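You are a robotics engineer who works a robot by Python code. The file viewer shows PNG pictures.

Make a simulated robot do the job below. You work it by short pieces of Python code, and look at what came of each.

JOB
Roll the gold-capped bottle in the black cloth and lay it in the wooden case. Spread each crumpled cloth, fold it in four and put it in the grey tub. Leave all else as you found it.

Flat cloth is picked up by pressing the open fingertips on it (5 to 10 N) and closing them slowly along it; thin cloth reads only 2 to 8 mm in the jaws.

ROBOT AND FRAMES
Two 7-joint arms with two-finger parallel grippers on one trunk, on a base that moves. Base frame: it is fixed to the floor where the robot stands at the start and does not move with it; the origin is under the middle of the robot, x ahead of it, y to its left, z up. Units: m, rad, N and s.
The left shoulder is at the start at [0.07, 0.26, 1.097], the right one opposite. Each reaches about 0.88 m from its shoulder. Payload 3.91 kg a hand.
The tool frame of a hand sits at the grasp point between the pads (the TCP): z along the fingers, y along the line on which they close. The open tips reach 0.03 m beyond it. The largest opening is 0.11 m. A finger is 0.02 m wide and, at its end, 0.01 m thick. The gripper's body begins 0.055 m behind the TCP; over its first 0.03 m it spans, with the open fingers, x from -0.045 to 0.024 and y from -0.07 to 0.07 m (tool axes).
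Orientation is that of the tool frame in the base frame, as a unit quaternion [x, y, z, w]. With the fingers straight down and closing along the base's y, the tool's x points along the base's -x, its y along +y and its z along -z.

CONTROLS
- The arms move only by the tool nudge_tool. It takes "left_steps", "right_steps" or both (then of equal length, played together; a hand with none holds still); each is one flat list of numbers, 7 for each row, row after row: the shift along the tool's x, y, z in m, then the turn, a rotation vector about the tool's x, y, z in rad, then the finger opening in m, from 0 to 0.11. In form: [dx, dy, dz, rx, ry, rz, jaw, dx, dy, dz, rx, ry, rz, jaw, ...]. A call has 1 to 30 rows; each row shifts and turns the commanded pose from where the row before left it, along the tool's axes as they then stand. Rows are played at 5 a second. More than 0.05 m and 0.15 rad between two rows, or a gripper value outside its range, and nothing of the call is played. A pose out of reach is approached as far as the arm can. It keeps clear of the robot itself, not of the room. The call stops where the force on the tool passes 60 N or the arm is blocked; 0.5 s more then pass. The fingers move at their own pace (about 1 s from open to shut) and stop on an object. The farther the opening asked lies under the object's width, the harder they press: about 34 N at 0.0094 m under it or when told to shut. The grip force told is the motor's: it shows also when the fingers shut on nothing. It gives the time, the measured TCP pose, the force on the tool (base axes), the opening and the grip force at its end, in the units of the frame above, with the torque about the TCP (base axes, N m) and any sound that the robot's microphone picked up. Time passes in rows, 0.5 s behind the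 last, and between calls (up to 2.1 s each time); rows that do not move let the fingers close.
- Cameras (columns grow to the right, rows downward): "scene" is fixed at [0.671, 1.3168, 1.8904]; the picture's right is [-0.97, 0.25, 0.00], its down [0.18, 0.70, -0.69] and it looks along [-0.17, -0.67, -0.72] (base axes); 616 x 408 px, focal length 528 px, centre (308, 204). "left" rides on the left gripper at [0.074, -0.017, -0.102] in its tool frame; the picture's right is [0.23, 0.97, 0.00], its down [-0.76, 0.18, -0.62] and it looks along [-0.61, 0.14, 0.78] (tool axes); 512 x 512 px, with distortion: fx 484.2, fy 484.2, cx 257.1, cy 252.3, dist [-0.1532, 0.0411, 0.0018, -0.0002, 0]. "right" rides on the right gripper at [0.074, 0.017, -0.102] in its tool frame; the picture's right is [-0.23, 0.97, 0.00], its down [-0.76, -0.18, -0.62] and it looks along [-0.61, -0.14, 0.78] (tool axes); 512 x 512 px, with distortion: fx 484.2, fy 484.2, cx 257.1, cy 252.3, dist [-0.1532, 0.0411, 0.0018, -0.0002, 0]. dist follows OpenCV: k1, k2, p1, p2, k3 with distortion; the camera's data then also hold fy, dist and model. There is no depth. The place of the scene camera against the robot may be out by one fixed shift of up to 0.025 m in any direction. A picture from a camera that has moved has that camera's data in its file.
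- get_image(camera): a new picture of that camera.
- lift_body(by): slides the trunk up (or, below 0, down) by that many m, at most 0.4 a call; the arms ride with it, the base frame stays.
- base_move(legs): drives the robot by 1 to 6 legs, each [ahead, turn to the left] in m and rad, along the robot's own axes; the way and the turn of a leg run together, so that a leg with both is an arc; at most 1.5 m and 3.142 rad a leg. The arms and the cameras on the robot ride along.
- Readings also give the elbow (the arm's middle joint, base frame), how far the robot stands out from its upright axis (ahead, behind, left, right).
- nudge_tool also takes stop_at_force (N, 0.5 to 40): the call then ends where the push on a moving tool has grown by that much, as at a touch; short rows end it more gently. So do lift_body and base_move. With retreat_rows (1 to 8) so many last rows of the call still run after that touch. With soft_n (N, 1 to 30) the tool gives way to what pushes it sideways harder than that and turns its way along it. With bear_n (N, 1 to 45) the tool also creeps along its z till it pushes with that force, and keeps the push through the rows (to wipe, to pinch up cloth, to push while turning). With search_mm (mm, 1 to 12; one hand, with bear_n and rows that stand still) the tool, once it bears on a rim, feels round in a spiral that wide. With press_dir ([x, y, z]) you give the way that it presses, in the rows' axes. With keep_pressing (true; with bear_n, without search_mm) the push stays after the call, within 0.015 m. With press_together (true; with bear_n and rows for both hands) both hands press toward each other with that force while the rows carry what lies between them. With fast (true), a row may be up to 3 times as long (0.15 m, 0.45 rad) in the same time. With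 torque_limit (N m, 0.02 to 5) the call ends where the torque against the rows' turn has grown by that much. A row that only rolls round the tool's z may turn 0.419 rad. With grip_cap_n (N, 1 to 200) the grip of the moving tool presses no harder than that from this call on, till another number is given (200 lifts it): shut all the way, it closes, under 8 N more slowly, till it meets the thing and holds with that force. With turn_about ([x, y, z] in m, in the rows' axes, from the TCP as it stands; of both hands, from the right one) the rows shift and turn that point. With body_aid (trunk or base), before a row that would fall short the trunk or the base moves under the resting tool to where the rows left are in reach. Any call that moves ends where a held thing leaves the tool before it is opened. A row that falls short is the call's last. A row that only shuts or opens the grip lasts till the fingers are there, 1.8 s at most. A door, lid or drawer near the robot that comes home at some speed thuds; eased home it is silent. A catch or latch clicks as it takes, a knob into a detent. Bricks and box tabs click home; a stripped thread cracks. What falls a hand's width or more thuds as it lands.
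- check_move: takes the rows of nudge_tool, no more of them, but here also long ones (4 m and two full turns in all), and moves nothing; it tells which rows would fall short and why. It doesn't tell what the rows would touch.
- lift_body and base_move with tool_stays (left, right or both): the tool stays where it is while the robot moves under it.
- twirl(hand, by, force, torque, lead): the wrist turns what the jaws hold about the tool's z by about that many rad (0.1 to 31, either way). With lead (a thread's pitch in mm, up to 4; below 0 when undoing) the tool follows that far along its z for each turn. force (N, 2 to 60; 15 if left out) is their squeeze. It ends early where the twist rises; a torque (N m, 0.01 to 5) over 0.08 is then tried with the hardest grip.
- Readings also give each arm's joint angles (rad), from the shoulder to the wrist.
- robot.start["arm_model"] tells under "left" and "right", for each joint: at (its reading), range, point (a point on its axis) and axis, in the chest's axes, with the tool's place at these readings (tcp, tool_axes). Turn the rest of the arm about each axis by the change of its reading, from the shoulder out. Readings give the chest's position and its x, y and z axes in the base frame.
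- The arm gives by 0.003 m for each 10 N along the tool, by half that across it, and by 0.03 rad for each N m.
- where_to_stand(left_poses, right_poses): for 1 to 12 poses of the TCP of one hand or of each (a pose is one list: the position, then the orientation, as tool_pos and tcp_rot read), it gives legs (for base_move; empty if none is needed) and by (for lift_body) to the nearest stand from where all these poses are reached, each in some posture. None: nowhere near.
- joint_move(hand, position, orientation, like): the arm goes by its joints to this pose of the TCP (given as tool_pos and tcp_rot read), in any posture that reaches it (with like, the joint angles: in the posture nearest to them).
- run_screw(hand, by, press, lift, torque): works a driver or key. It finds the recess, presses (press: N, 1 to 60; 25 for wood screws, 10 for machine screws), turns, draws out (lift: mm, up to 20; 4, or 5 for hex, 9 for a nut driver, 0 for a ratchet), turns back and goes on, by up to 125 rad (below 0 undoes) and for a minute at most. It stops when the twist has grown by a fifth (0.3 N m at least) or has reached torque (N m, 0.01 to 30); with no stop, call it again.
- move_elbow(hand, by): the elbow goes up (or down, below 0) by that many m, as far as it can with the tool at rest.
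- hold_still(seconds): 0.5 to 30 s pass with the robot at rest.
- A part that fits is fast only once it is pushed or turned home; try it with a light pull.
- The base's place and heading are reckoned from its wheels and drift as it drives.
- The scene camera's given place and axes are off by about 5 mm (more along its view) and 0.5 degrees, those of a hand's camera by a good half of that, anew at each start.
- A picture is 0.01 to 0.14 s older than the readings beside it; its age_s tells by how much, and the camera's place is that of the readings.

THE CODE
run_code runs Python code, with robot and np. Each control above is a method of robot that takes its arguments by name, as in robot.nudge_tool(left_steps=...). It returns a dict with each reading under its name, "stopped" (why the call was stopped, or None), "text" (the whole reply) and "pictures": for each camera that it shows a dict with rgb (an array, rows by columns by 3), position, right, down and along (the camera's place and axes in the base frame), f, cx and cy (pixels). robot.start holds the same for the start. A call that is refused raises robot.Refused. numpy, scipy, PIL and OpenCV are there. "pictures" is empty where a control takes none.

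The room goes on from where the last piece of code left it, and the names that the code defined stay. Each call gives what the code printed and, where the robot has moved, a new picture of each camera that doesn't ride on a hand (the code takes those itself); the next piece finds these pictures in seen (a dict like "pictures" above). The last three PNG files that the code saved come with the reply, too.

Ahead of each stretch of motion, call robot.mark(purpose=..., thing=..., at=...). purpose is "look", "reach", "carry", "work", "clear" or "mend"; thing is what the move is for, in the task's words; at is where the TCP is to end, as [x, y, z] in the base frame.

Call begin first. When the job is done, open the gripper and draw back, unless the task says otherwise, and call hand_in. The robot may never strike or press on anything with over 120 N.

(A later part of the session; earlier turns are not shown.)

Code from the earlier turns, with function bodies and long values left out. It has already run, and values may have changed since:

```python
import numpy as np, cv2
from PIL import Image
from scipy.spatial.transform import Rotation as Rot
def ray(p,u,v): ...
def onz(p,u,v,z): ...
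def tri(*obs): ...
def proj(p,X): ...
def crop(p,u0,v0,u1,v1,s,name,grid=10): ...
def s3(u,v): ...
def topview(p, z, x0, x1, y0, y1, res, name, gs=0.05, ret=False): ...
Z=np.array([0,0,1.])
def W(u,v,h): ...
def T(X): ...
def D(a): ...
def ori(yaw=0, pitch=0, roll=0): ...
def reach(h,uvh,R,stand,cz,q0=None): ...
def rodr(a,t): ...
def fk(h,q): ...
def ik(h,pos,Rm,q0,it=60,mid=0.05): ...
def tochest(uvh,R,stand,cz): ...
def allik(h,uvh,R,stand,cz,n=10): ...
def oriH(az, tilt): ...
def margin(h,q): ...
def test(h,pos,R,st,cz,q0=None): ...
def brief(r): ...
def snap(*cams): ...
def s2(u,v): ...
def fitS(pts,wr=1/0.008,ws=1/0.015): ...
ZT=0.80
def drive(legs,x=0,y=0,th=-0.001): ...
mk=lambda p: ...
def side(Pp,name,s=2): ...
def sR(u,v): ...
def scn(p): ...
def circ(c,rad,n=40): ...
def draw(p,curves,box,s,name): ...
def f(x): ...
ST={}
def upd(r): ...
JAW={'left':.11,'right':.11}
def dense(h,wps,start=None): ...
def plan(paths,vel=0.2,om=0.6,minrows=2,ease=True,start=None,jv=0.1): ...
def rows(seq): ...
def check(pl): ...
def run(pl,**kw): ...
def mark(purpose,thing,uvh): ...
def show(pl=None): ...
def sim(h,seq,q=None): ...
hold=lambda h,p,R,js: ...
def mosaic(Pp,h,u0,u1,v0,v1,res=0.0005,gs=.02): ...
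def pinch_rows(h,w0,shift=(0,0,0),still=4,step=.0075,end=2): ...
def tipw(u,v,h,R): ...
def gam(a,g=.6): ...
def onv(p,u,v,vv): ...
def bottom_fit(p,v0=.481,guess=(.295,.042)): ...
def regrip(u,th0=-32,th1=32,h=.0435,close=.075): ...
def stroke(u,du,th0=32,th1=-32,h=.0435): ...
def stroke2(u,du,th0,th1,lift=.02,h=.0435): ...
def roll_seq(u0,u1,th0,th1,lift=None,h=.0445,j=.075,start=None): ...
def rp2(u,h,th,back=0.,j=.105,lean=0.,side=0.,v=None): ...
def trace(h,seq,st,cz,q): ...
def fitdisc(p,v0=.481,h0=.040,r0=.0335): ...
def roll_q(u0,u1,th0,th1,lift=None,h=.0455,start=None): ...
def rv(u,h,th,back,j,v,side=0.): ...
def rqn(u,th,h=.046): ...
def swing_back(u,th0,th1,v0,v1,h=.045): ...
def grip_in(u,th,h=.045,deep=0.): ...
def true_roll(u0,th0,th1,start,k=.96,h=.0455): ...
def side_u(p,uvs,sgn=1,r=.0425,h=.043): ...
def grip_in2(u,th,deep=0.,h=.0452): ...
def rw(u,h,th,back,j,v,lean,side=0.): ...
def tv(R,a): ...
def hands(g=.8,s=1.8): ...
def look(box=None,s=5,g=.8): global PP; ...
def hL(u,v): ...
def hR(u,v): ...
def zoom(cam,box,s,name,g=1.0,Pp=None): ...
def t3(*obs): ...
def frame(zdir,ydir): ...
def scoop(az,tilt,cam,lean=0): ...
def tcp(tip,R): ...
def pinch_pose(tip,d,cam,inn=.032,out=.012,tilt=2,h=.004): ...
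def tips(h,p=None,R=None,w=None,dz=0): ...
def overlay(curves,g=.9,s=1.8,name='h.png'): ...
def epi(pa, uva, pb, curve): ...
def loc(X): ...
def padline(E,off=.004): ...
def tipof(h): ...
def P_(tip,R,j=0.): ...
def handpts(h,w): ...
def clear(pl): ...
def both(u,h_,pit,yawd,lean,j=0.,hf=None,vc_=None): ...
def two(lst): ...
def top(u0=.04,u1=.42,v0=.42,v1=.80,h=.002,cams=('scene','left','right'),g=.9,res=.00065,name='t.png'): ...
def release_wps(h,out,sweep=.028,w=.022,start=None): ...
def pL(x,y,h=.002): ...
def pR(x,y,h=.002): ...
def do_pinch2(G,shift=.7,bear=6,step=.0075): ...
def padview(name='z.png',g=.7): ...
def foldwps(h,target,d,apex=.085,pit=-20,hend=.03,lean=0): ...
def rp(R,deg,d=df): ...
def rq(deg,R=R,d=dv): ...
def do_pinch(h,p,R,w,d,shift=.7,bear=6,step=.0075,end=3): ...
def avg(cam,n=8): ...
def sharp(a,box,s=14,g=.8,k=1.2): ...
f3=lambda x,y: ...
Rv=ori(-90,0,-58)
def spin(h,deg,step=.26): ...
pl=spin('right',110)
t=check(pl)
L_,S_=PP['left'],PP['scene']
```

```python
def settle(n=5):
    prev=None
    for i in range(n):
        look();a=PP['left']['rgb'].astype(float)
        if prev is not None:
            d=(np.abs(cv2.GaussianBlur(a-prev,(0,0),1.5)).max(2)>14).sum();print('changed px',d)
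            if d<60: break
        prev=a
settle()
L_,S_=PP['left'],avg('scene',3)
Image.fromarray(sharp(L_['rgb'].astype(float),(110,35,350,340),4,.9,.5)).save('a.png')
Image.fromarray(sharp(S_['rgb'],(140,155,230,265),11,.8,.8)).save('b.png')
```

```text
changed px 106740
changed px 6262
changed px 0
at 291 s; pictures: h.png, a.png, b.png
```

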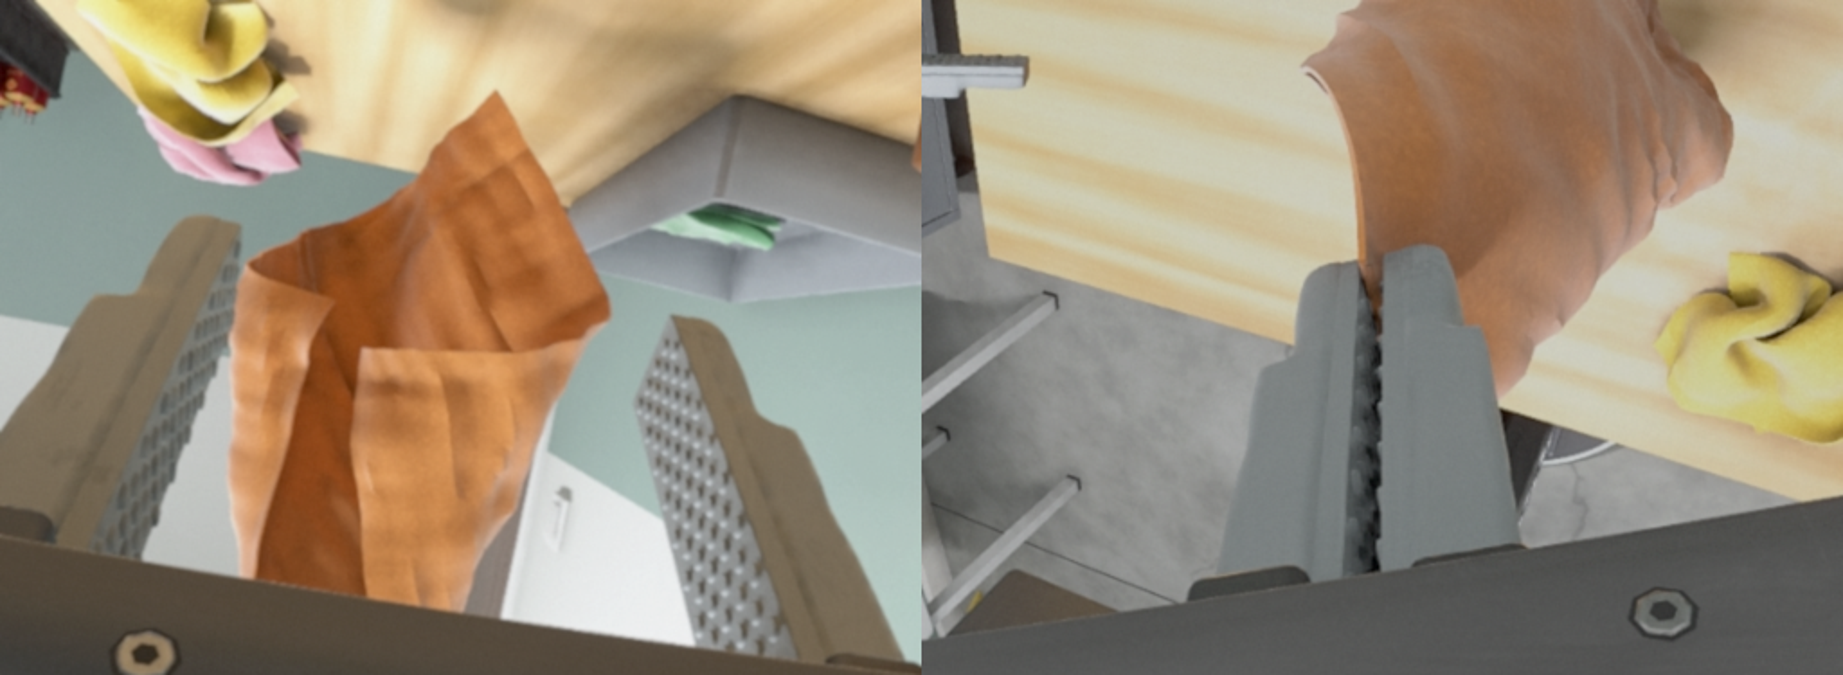

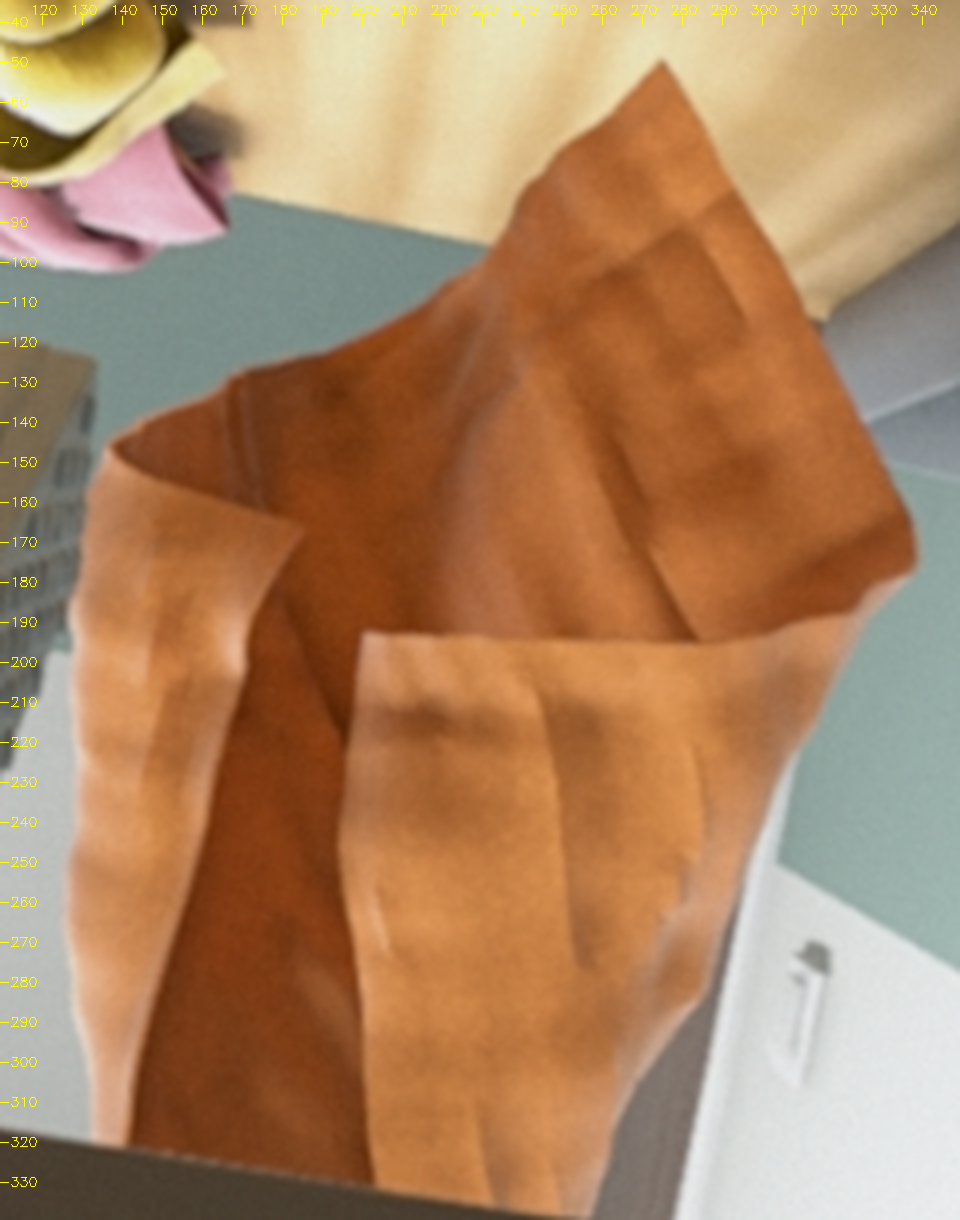

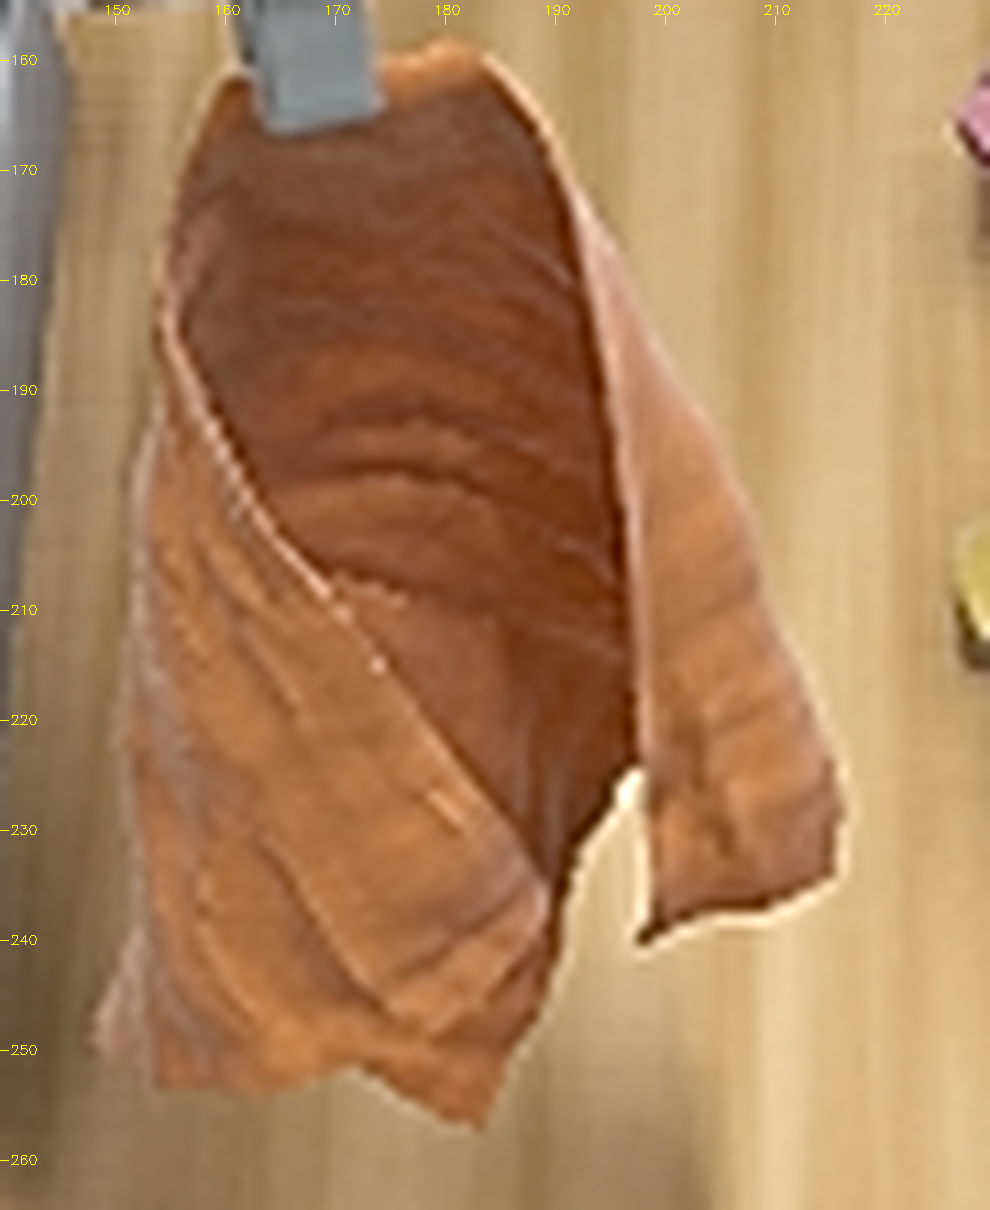

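```python
print('C2',t3((L_,185.5,166),(S_,197.5,240.3)));print('C1',t3((L_,200,192.5),(S_,189,236)))
E2s=[(197.5,240.3),(199,234),(198.3,222),(197,205),(195,190),(192,174),(188,165),(183,159)]
for uv in[(177,180),(171,200),(166,220),(160,245),(153,275),(146,300),(142,320)]: print('E2',uv,epi(L_,uv,S_,E2s))
B2=[(197.5,240.3),(203,237.7),(210,237),(215.5,234)]
for uv in[(172,162),(160,158.5),(148,154),(140,149.5)]: print('B2',uv,epi(L_,uv,S_,B2))
E1s=[(189,236),(183,227),(174,215),(165,204),(158,193),(155,183),(156,172)]
for uv in[(197,215),(194,240),(198,270),(201,300),(203,328)]: print('E1',uv,epi(L_,uv,S_,E1s))
B1=[(189,236),(184,244),(178,249),(170,251),(160,254),(154,253)]
for uv in[(220,193.5),(245,194),(270,195),(300,194)]: print('B1',uv,epi(L_,uv,S_,B1))
```

```text
C2 (array([0.231 , 0.5044, 0.1543]), array([0.6, 0.6]))
C1 (array([0.2461, 0.5038, 0.1713]), array([0.7, 0.7]))
E2 (177, 180) (array([0.2262, 0.4797, 0.1651]), 0.0)
E2 (171, 200) (array([0.2245, 0.4808, 0.1812]), 0.0)
E2 (166, 220) (array([0.2232, 0.476 , 0.1975]), 0.0)
E2 (160, 245) (array([0.2217, 0.469 , 0.2187]), 0.0)
E2 (153, 275) (array([0.2201, 0.4659, 0.2443]), 0.0)
E2 (146, 300) (array([0.2183, 0.4725, 0.2643]), 0.0)
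E2 (142, 320) (array([0.2177, 0.4701, 0.282 ]), 0.0)
B2 (172, 162) (array([0.2211, 0.4989, 0.1531]), 0.1)
B2 (160, 158.5) (array([0.2119, 0.4967, 0.1522]), 0.1)
B2 (148, 154) (array([0.2026, 0.4953, 0.1506]), 0.0)
B2 (140, 149.5) (array([0.1954, 0.4889, 0.148 ]), 0.1)
E1 (197, 215) (array([0.2463, 0.5132, 0.1873]), 0.0)
E1 (194, 240) (array([0.2474, 0.5196, 0.2046]), 0.0)
E1 (198, 270) (array([0.254 , 0.5175, 0.2255]), 0.0)
E1 (201, 300) (array([0.2601, 0.5176, 0.2466]), 0.1)
E1 (203, 328) (array([0.265 , 0.52  , 0.2661]), 0.1)
B1 (220, 193.5) (array([0.259 , 0.5247, 0.1692]), 0.1)
B1 (245, 194) (array([0.2752, 0.5347, 0.1663]), 0.0)
B1 (270, 195) (array([0.2918, 0.5358, 0.1637]), 0.0)
B1 (300, 194) (array([0.3116, 0.5369, 0.159 ]), 0.0)
at 291 s; pictures: none, as the robot has not moved
```

```python
def side(az,el=0,tw=0):
    """fingers along azimuth az, pointing el deg below level; camera underneath; tw twists about the fingers"""
    return Rot.from_rotvec(Z*np.radians(az+90))*ori(-90,0,-90+el)*Rot.from_rotvec([0,0,np.radians(tw)])
ql=ST['left']['q']
for tip in[(.27,.52,.185),(.33,.55,.185),(.30,.60,.185)]:
    for el in(0,20):
        print(tip,el,[(az,test('left',tcp(tip,side(az,el)),side(az,el),(-.22,.566),1.17,ql)) for az in(-120,-100,-75,-60,-45,-30,-15,0)])
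```

```text
(0.27, 0.52, 0.185) 0 [(-120, '0.79/j2'), (-100, '0.81/j4'), (-75, '0.48/j4'), (-60, '0.34/j4'), (-45, '0.26/j4'), (-30, '0.25/j4'), (-15, '0.22/j2'), (0, 'X0.056')]
(0.27, 0.52, 0.185) 20 [(-120, '0.74/j5'), (-100, '0.74/j4'), (-75, '0.41/j4'), (-60, '0.27/j4'), (-45, '0.19/j4'), (-30, '0.18/j4'), (-15, '0.14/j6'), (0, 'X0.034')]
(0.33, 0.55, 0.185) 0 [(-120, '0.67/j6'), (-100, '0.93/j2'), (-75, '0.66/j4'), (-60, '0.49/j4'), (-45, '0.39/j4'), (-30, '0.35/j4'), (-15, '0.35/j2'), (0, 'X0.020')]
(0.33, 0.55, 0.185) 20 [(-120, '0.70/j5'), (-100, '0.84/j5'), (-75, '0.60/j4'), (-60, '0.43/j4'), (-45, '0.32/j4'), (-30, '0.29/j4'), (-15, '0.32/j4'), (0, '0.06/j6')]
(0.3, 0.6, 0.185) 0 [(-120, '0.72/j6'), (-100, '0.90/j4'), (-75, '0.54/j4'), (-60, '0.37/j4'), (-45, '0.25/j4'), (-30, '0.20/j4'), (-15, '0.22/j4'), (0, '0.17/j2')]
(0.3, 0.6, 0.185) 20 [(-120, '0.67/j5'), (-100, '0.82/j4'), (-75, '0.46/j4'), (-60, '0.29/j4'), (-45, '0.18/j4'), (-30, '0.12/j4'), (-15, '0.14/j4'), (0, 'X0.011')]
at 291 s; pictures: none, as the robot has not moved
```

```python
Rr=ST['right']['R']*Rot.from_rotvec([0,0,np.radians(33)]);Rl=side(-48,20)
pl=plan({'right':[(ST['right']['p'],Rr,0)],'left':[P_((.205,.60,.185),Rl,.04)]},vel=.12,om=.45)
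t=check(pl);print(t,clear(pl))
if 'short' not in t:
    mark('reach','orange cloth (second corner)',pl['left'][-1][0]);run(pl);show(pl);settle(7)
    L_,S_=PP['left'],avg('scene',3)
    Image.fromarray(sharp(S_['rgb'],(135,155,235,275),10,.8,.8)).save('b.png')
```

```text
left hand would fall short: row 8, 9, 10 (row 8: joint 4 at its end (1 is at the shoulder); short by 0.009 m and 0.052 rad; the last pose is in reach with the trunk moved by 0.05 m; with body_aid the robot looks for a place from which the rows are in reach) {'right': {}, 'left': {}}
at 291 s; pictures: scene
```

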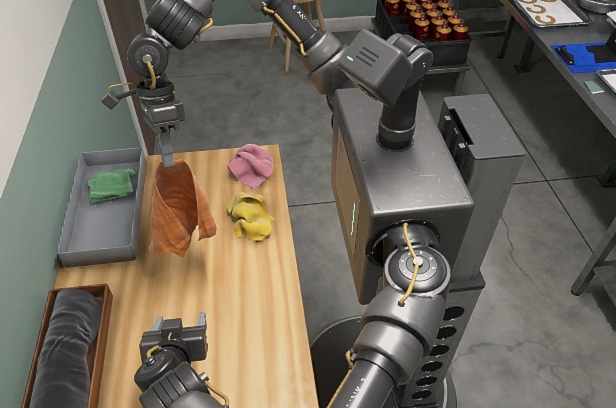

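```python
Rr=ST['right']['R']*Rot.from_rotvec([0,0,np.radians(36)]);Rl=side(-56,18)
pl=plan({'right':[(ST['right']['p']+[.04,0,0],Rr,0)],'left':[P_((.262,.605,.185),Rl,.04)]},vel=.12,om=.42)
t=check(pl);print(t,clear(pl))
if 'short' not in t:
    mark('reach','orange cloth (second corner)',pl['left'][-1][0]);run(pl);show(pl);settle(7)
    L_,S_=PP['left'],avg('scene',3)
    Image.fromarray(sharp(S_['rgb'],(115,150,215,275),10,.8,.8)).save('b.png')
```

```text
every row is in reach {'right': {}, 'left': {}}
stop: None t 293.4 chest z 1.1718 []
  left [0.2464 0.629  0.1939] F [ 0.1 -0.1 -0.3] w 0.0412 0.0 q [ 1.2   0.83 -1.54  2.37 -0.16 -0.62  1.36] err [ 0.3  0.4 -0.4] mm 0.4 deg
  right [0.3012 0.4585 0.3859] F [ 0.6 -0.1 -0.6] w 0.0025 34.5 q [ 2.38  0.39 -2.03  1.66 -0.94  0.82  0.19] err [ 0.4 -0.1 -0.1] mm 0.5 deg
changed px 24387
changed px 34438
changed px 3636
changed px 40876
changed px 7522
changed px 0
at 296 s; pictures: scene, h.png, b.png
```

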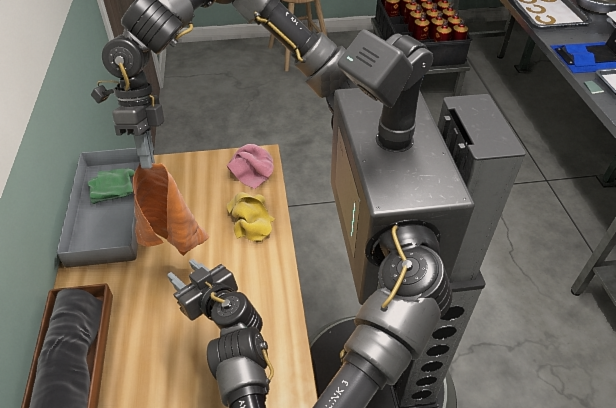

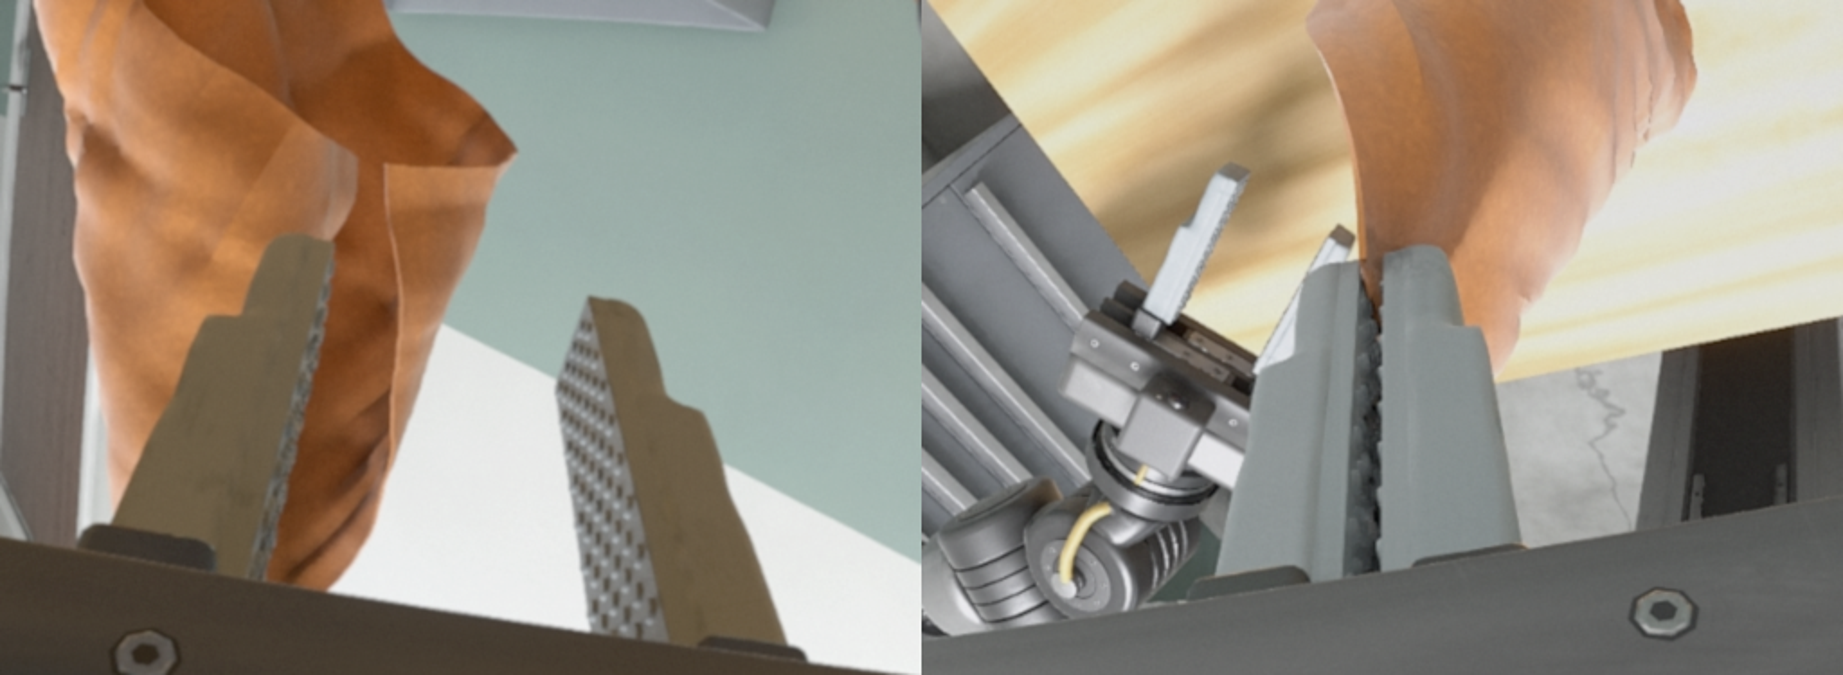

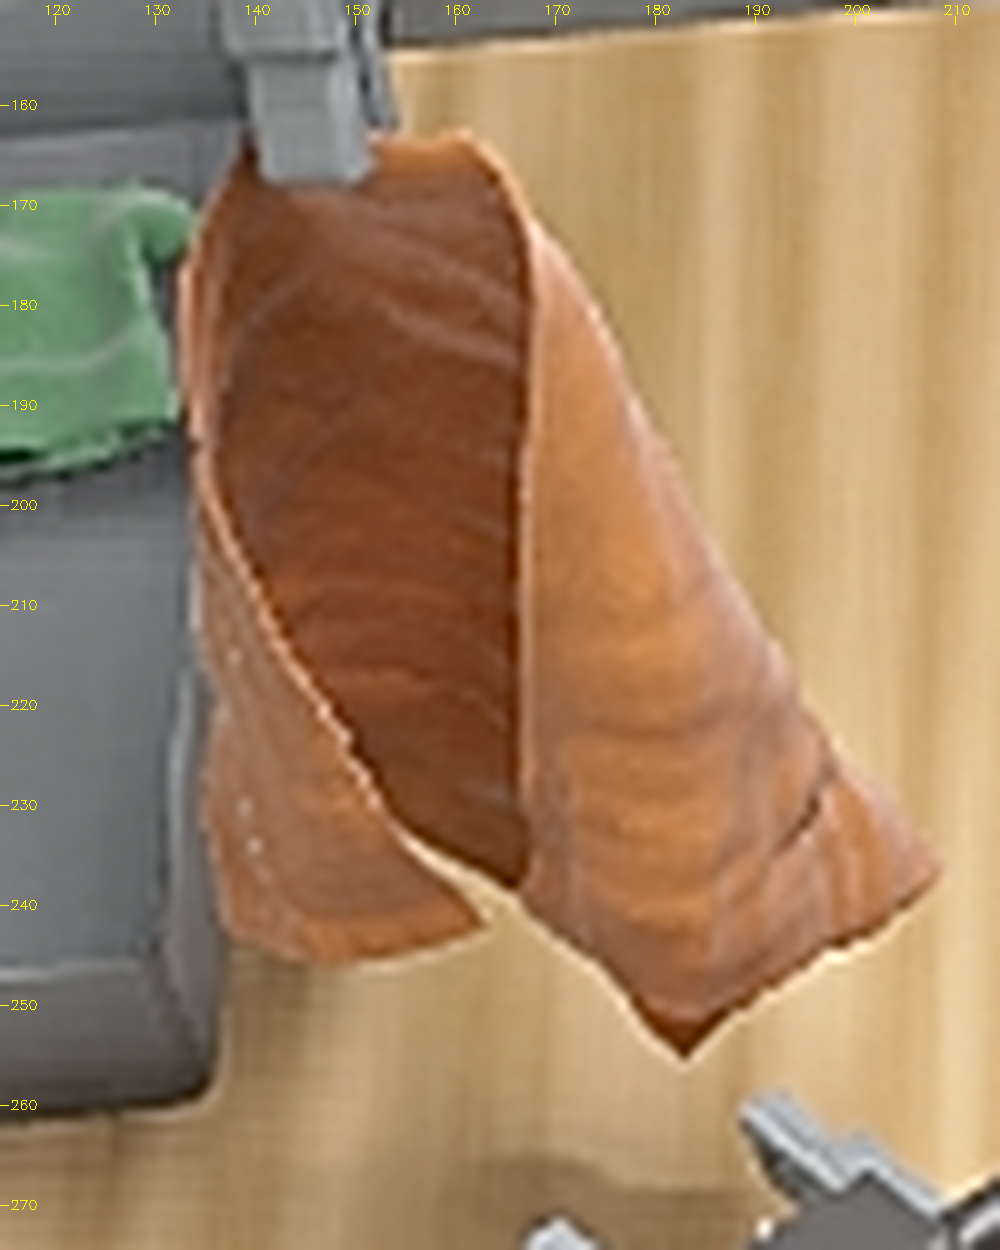

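```python
print('C1',t3((L_,*hL(385,164)),(S_,163.3,242)))
E1s=[(163.3,242),(160,238),(154,233),(149,223),(141,210),(135,198),(133,186),(133,176)]
for uv in[(388,200),(394,240),(399,290),(397,350),(390,420)]: print('E1',uv,epi(L_,hL(*uv),S_,E1s))
B1=[(163.3,242),(155,244.8),(147,246),(139,243.5),(136,236)]
for uv in[(415,166),(445,167),(475,168),(500,166),(516,153)]: print('B1',uv,epi(L_,hL(*uv),S_,B1))
E2s=[(166.5,238),(166.7,225),(166.7,200),(167.5,180),(166,168)]
for uv in[(357,160),(353,200),(335,238)]: print('E2',uv,epi(L_,hL(*uv),S_,E2s))
print('bottom?',T(onz(S_,183,255.5,ZT+.045)))
Image.fromarray(sharp(L_['rgb'].astype(float),(110,20,320,200),7,.9,.5)).save('a.png')
```

```text
C1 (array([0.305 , 0.5083, 0.1645]), array([0.4, 0.4]))
E1 (388, 200) (array([0.3271, 0.4812, 0.1766]), 0.0)
E1 (394, 240) (array([0.3184, 0.5011, 0.1863]), 0.0)
E1 (399, 290) (array([0.317 , 0.5105, 0.1995]), 0.0)
E1 (397, 350) (array([0.3046, 0.532 , 0.2115]), 0.0)
E1 (390, 420) (array([0.3209, 0.5132, 0.2399]), 0.0)
B1 (415, 166) (array([0.3146, 0.51  , 0.1634]), 0.1)
B1 (445, 167) (array([0.3237, 0.5116, 0.162 ]), 0.1)
B1 (475, 168) (array([0.3352, 0.5111, 0.1606]), 0.0)
B1 (500, 166) (array([0.349 , 0.5059, 0.1587]), 0.0)
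B1 (516, 153) (array([0.3616, 0.4968, 0.1539]), 0.7)
E2 (357, 160) (array([0.2994, 0.4994, 0.1655]), 2.0)
E2 (353, 200) (array([0.2964, 0.5076, 0.1758]), 1.1)
E2 (335, 238) (array([0.2935, 0.5084, 0.1866]), 0.1)
bottom? [0.28167522 0.45679706 0.045     ]
at 296 s; pictures: a.png
```

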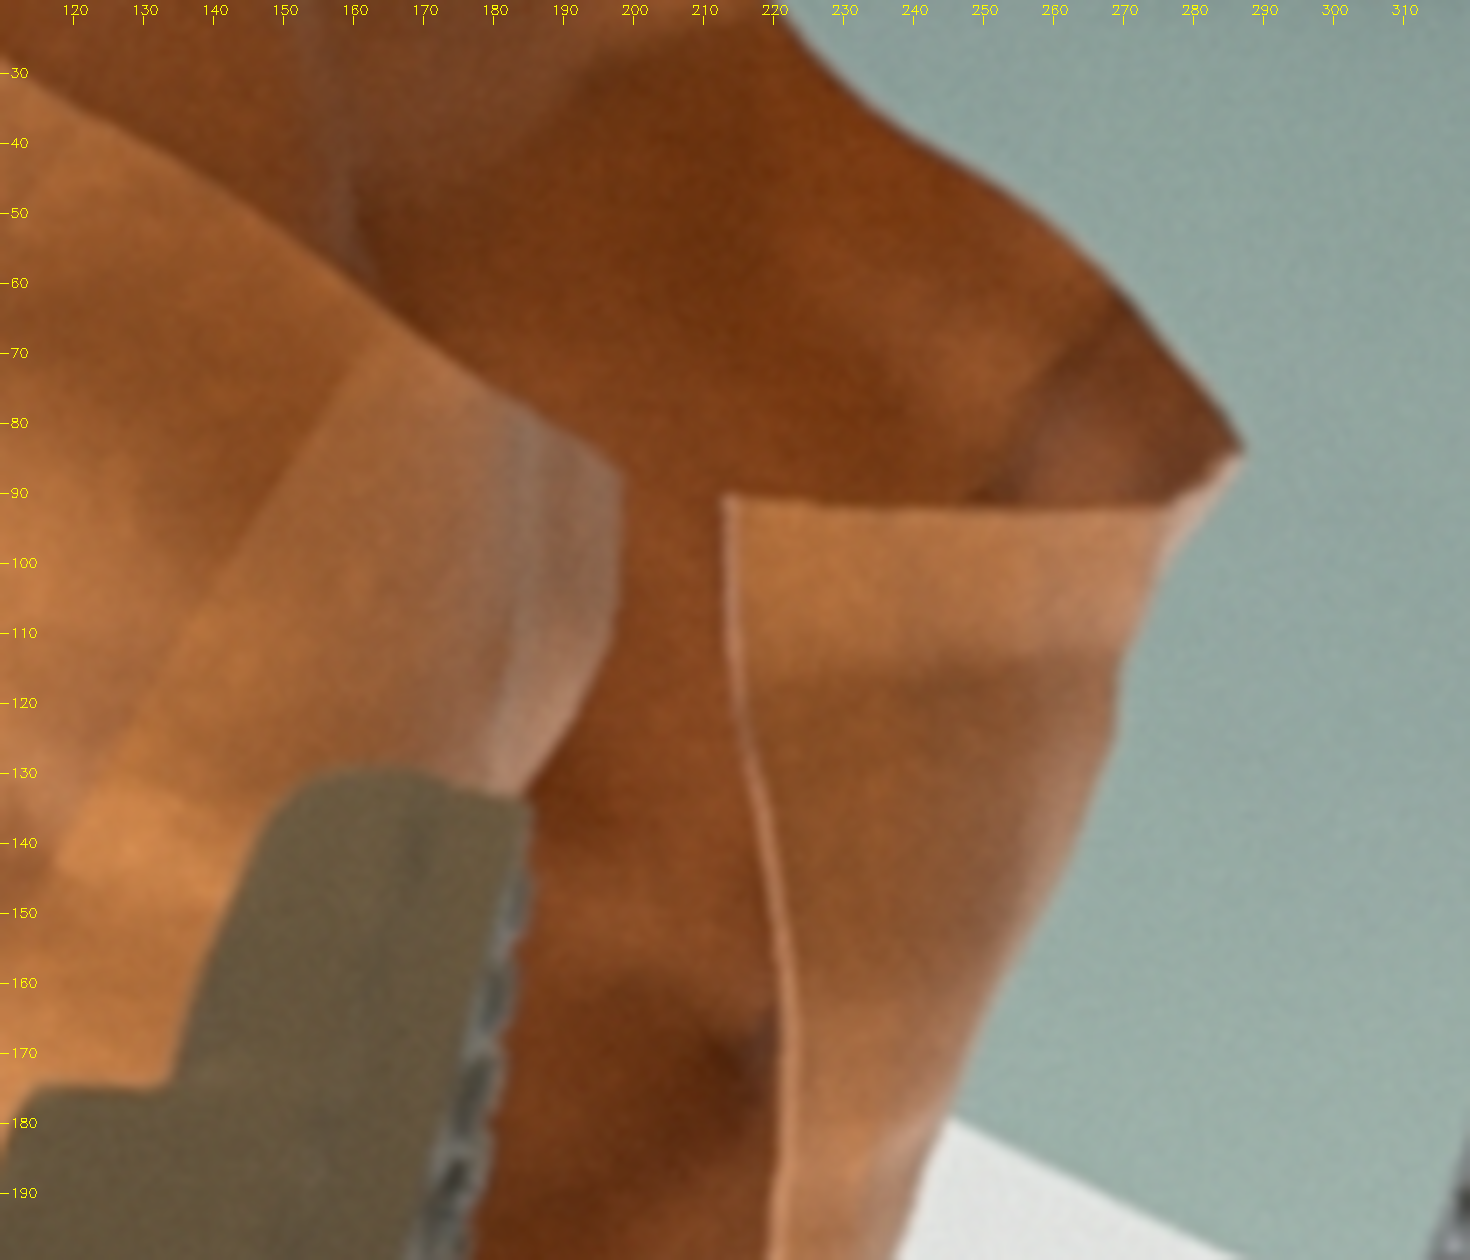

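```python
R_=PP['right']
E1r=[hR(*p) for p in[(1363,262),(1358,200),(1351,140),(1336,90),(1320,50),(1307,25)]]
E1l=[hL(*p) for p in[(385,164),(388,200),(394,240),(399,290),(397,350),(390,420),(383,490),(372,535),(330,590)]]
for uv in E1r: print('r->l',epi(R_,uv,L_,E1l),'r->s',epi(R_,uv,S_,E1s+[(136,168),(139,165)]))
B2=[(166.5,238),(175,246),(183,251),(195,246),(208,237)]
for uv in[(357,160),(330,138),(290,108),(240,72),(190,42),(140,5)]: print('B2',uv,epi(L_,hL(*uv),S_,B2))
E2l=[hL(*p) for p in[(357,160),(353,200),(335,238),(300,330),(268,585)]]
for uv in[(166.7,225),(166.7,210),(166.7,195),(167.5,180)]: print('E2',uv,epi(S_,uv,L_,E2l))
Image.fromarray(sharp(R_['rgb'].astype(float),(190,0,440,220),5,.9,.5)).save('a.png')
```

```text
r->l (array([0.2245, 0.6109, 0.1597]), 11.1) r->s (array([0.316 , 0.4649, 0.3617]), 1.8)
r->l (array([0.2471, 0.5911, 0.1605]), 3.1) r->s (array([0.322 , 0.4631, 0.3556]), 0.1)
r->l (array([0.2776, 0.5628, 0.1838]), 0.0) r->s (array([0.3287, 0.4639, 0.3467]), 0.0)
r->l (array([0.3091, 0.5288, 0.2324]), 0.0) r->s (array([0.3346, 0.4676, 0.3364]), 0.0)
r->l (array([0.3286, 0.5065, 0.2671]), 0.0) r->s (array([0.3283, 0.5075, 0.2653]), 0.0)
r->l (array([0.3397, 0.4908, 0.2936]), 0.0) r->s (array([0.3393, 0.4906, 0.2937]), 0.4)
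B2 (357, 160) (array([0.2994, 0.4994, 0.1655]), 2.0)
B2 (330, 138) (array([0.2843, 0.5127, 0.16  ]), 0.0)
B2 (290, 108) (array([0.2622, 0.5314, 0.1545]), 0.1)
B2 (240, 72) (array([0.2526, 0.5224, 0.1488]), 0.1)
B2 (190, 42) (array([0.243 , 0.5144, 0.1442]), 0.0)
B2 (140, 5) (array([0.2339, 0.5033, 0.1378]), 0.0)
E2 (166.7, 225) (array([0.286 , 0.5115, 0.224 ]), 0.1)
E2 (166.7, 210) (array([0.2765, 0.526 , 0.2845]), 2.4)
E2 (166.7, 195) (array([0.2815, 0.5024, 0.2998]), 10.2)
E2 (167.5, 180) (array([0.2854, 0.4792, 0.3152]), 18.8)
at 296 s; pictures: a.png
```

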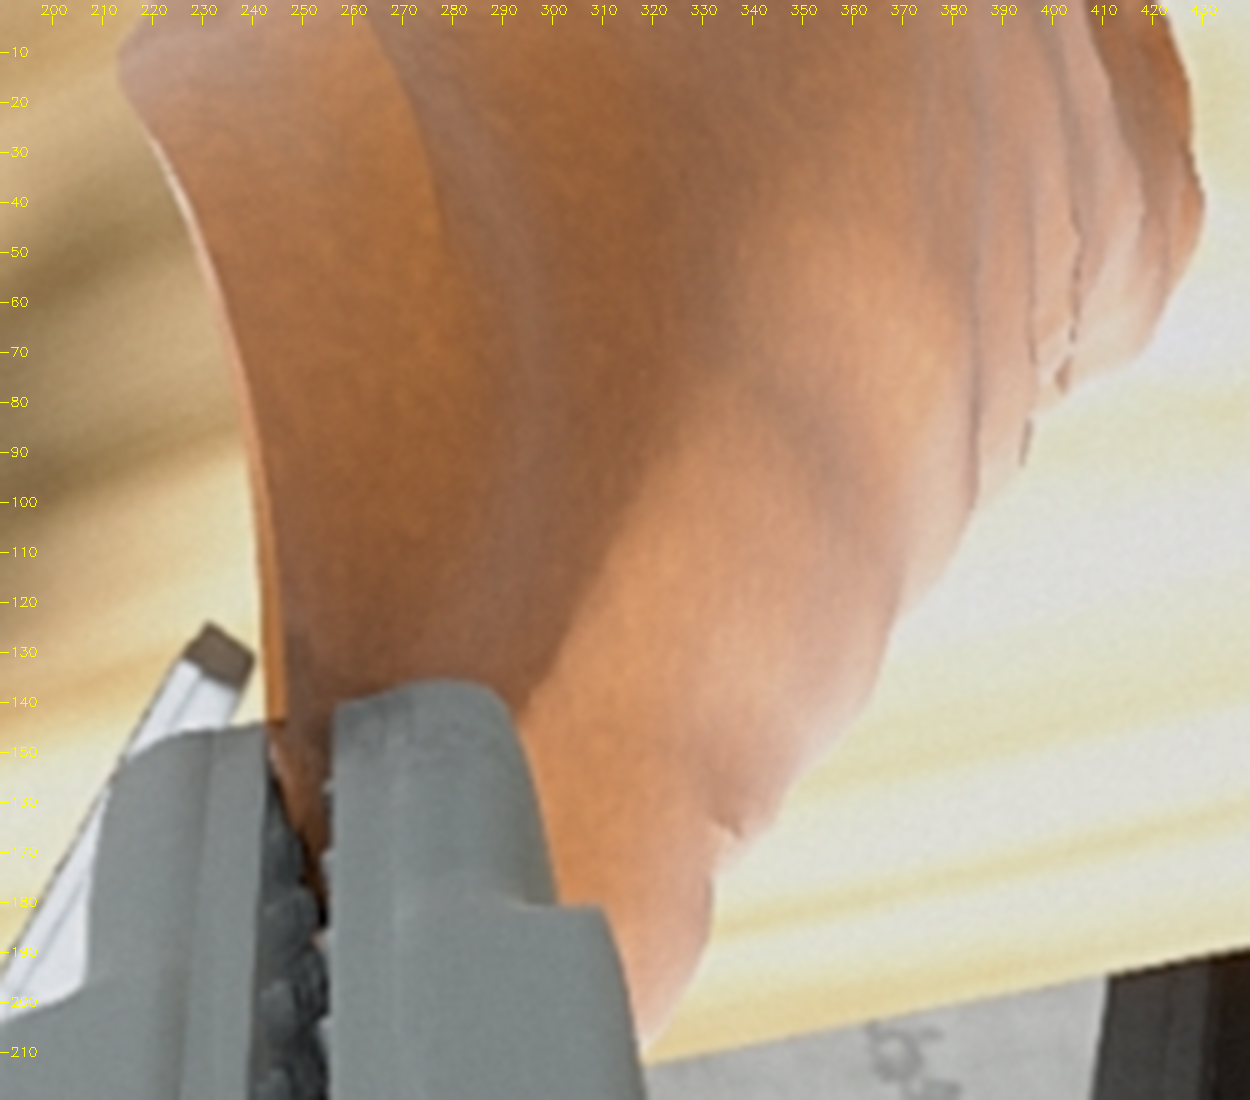

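```python
az=-50;a_=np.array([np.cos(np.radians(az)),np.sin(np.radians(az)),0]);n_=np.array([-a_[1],a_[0],0]);Ep=np.array([.320,.513,.235])+n_*.003
Rl=side(az,3)
pl=plan({'left':[P_(Ep-a_*.04,Rl,.028),P_(Ep+a_*.02,Rl,.028)]},vel=.09)
p2=plan({'left':[P_(Ep+a_*.017+[0,0,-.062],side(az,-4),.016)]},start={'left':pl['left'][-1]})
t=check({'left':pl['left']+p2['left'][1:]});print(t,clear(p2))
if 'short' not in t:
    mark('reach','orange cloth (second corner)',pl['left'][-1][0]);run(pl);show(pl);look()
    Image.fromarray(sharp(PP['scene']['rgb'].astype(float),(115,150,215,275),10,.8,.6)).save('b.png')
```

```text
every row is in reach {'left': {}}
stop: None t 298.6 chest z 1.1715 []
  left [0.3159 0.522  0.2367] F [-0.1 -0.1 -0.2] w 0.0282 0.1 q [ 1.05  0.47 -1.4   2.1   0.14 -0.69  1.04] err [ 0.  -0.6  0.1] mm 0.2 deg
  right [0.3008 0.4586 0.3862] F [ 0.7  0.1 -0.7] w 0.0025 33.9 q [ 2.38  0.39 -2.03  1.66 -0.94  0.82  0.19]
at 299 s; pictures: scene, h.png, b.png
```

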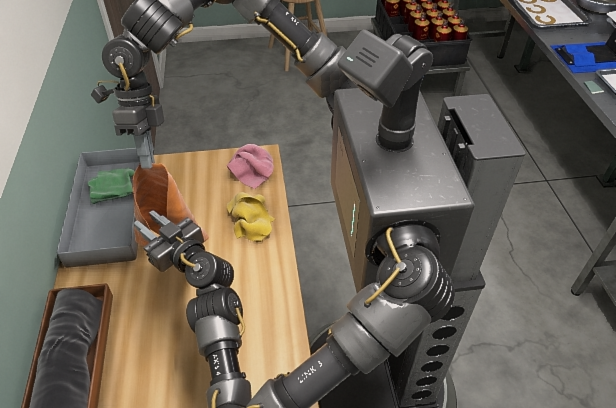

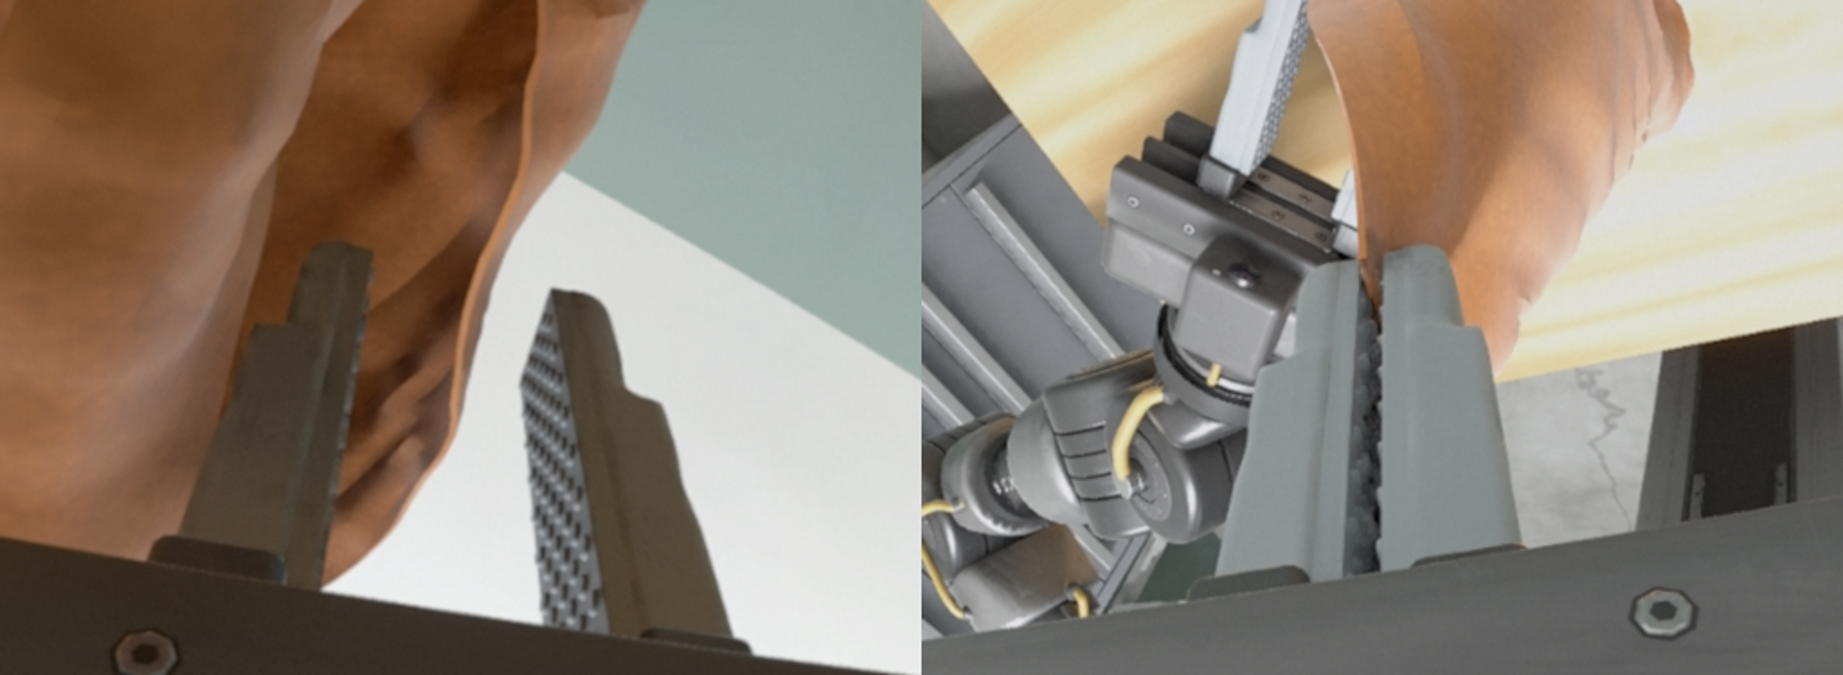

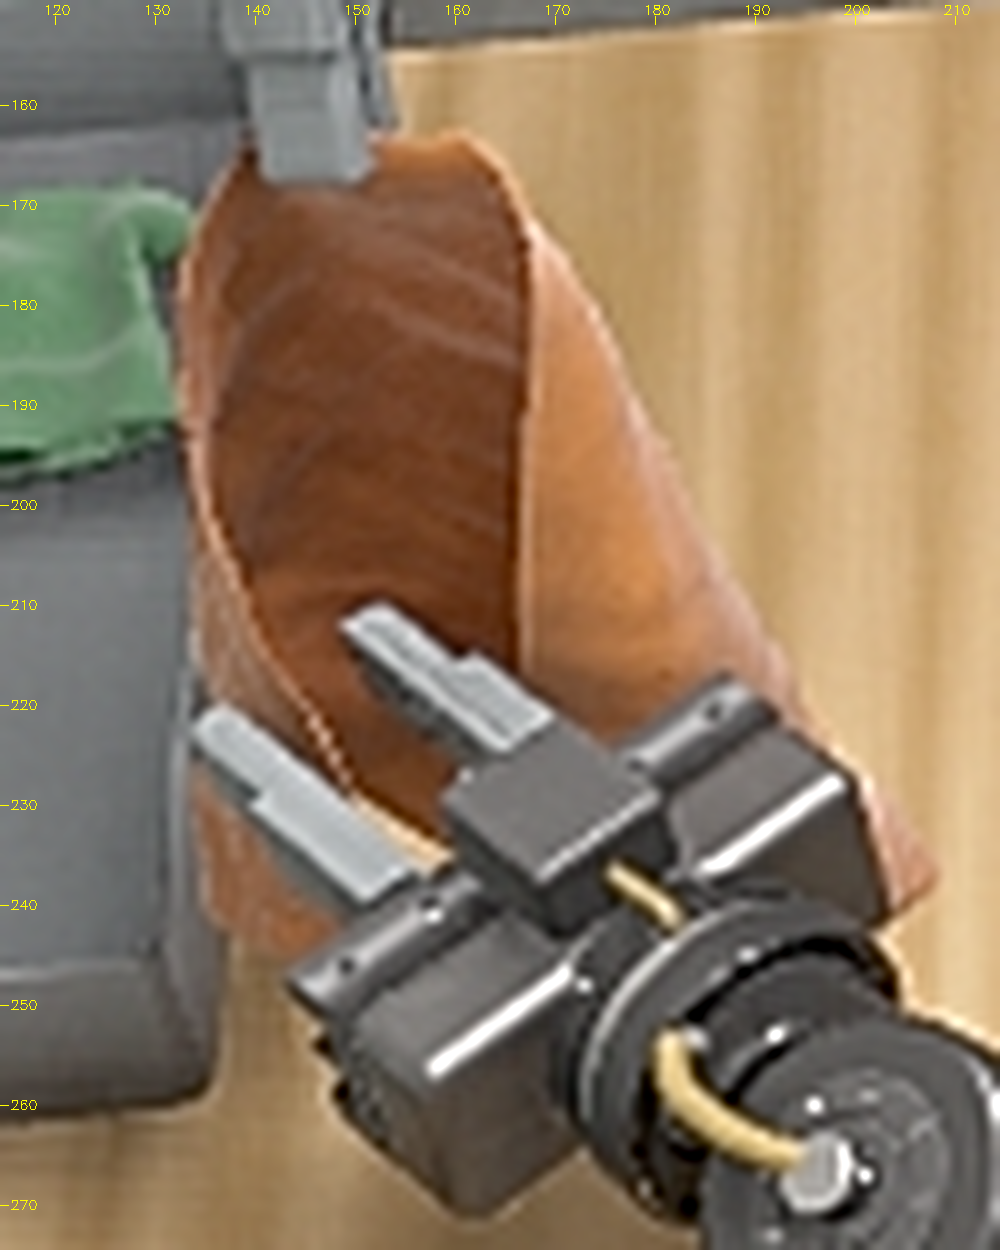

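```python
p2=plan({'left':[P_(Ep+a_*.022-n_*.001+[0,0,-.03],side(az,0),.026),P_(Ep+a_*.02-n_*.003+[0,0,-.06],side(az,-4),.022)]},vel=.06)
mark('reach','orange cloth (second corner)',p2['left'][-1][0]);run(p2);show(p2);look()
Image.fromarray(sharp(PP['scene']['rgb'].astype(float),(115,150,215,275),10,.8,.6)).save('b.png')
```

```text
stop: None t 300.7 chest z 1.1716 []
  left [0.3134 0.5213 0.1727] F [ 0.2 -0.2 -0.1] w 0.0202 0.1 q [ 0.84  0.44 -1.44  1.97  0.41 -0.43  0.76] err [-0.2  0.7 -0.2] mm 0.2 deg
  right [0.301  0.4585 0.3861] F [ 0.6 -0.1 -0.6] w 0.0025 33.5 q [ 2.38  0.39 -2.03  1.66 -0.94  0.82  0.19]
at 301 s; pictures: scene, h.png, b.png
```

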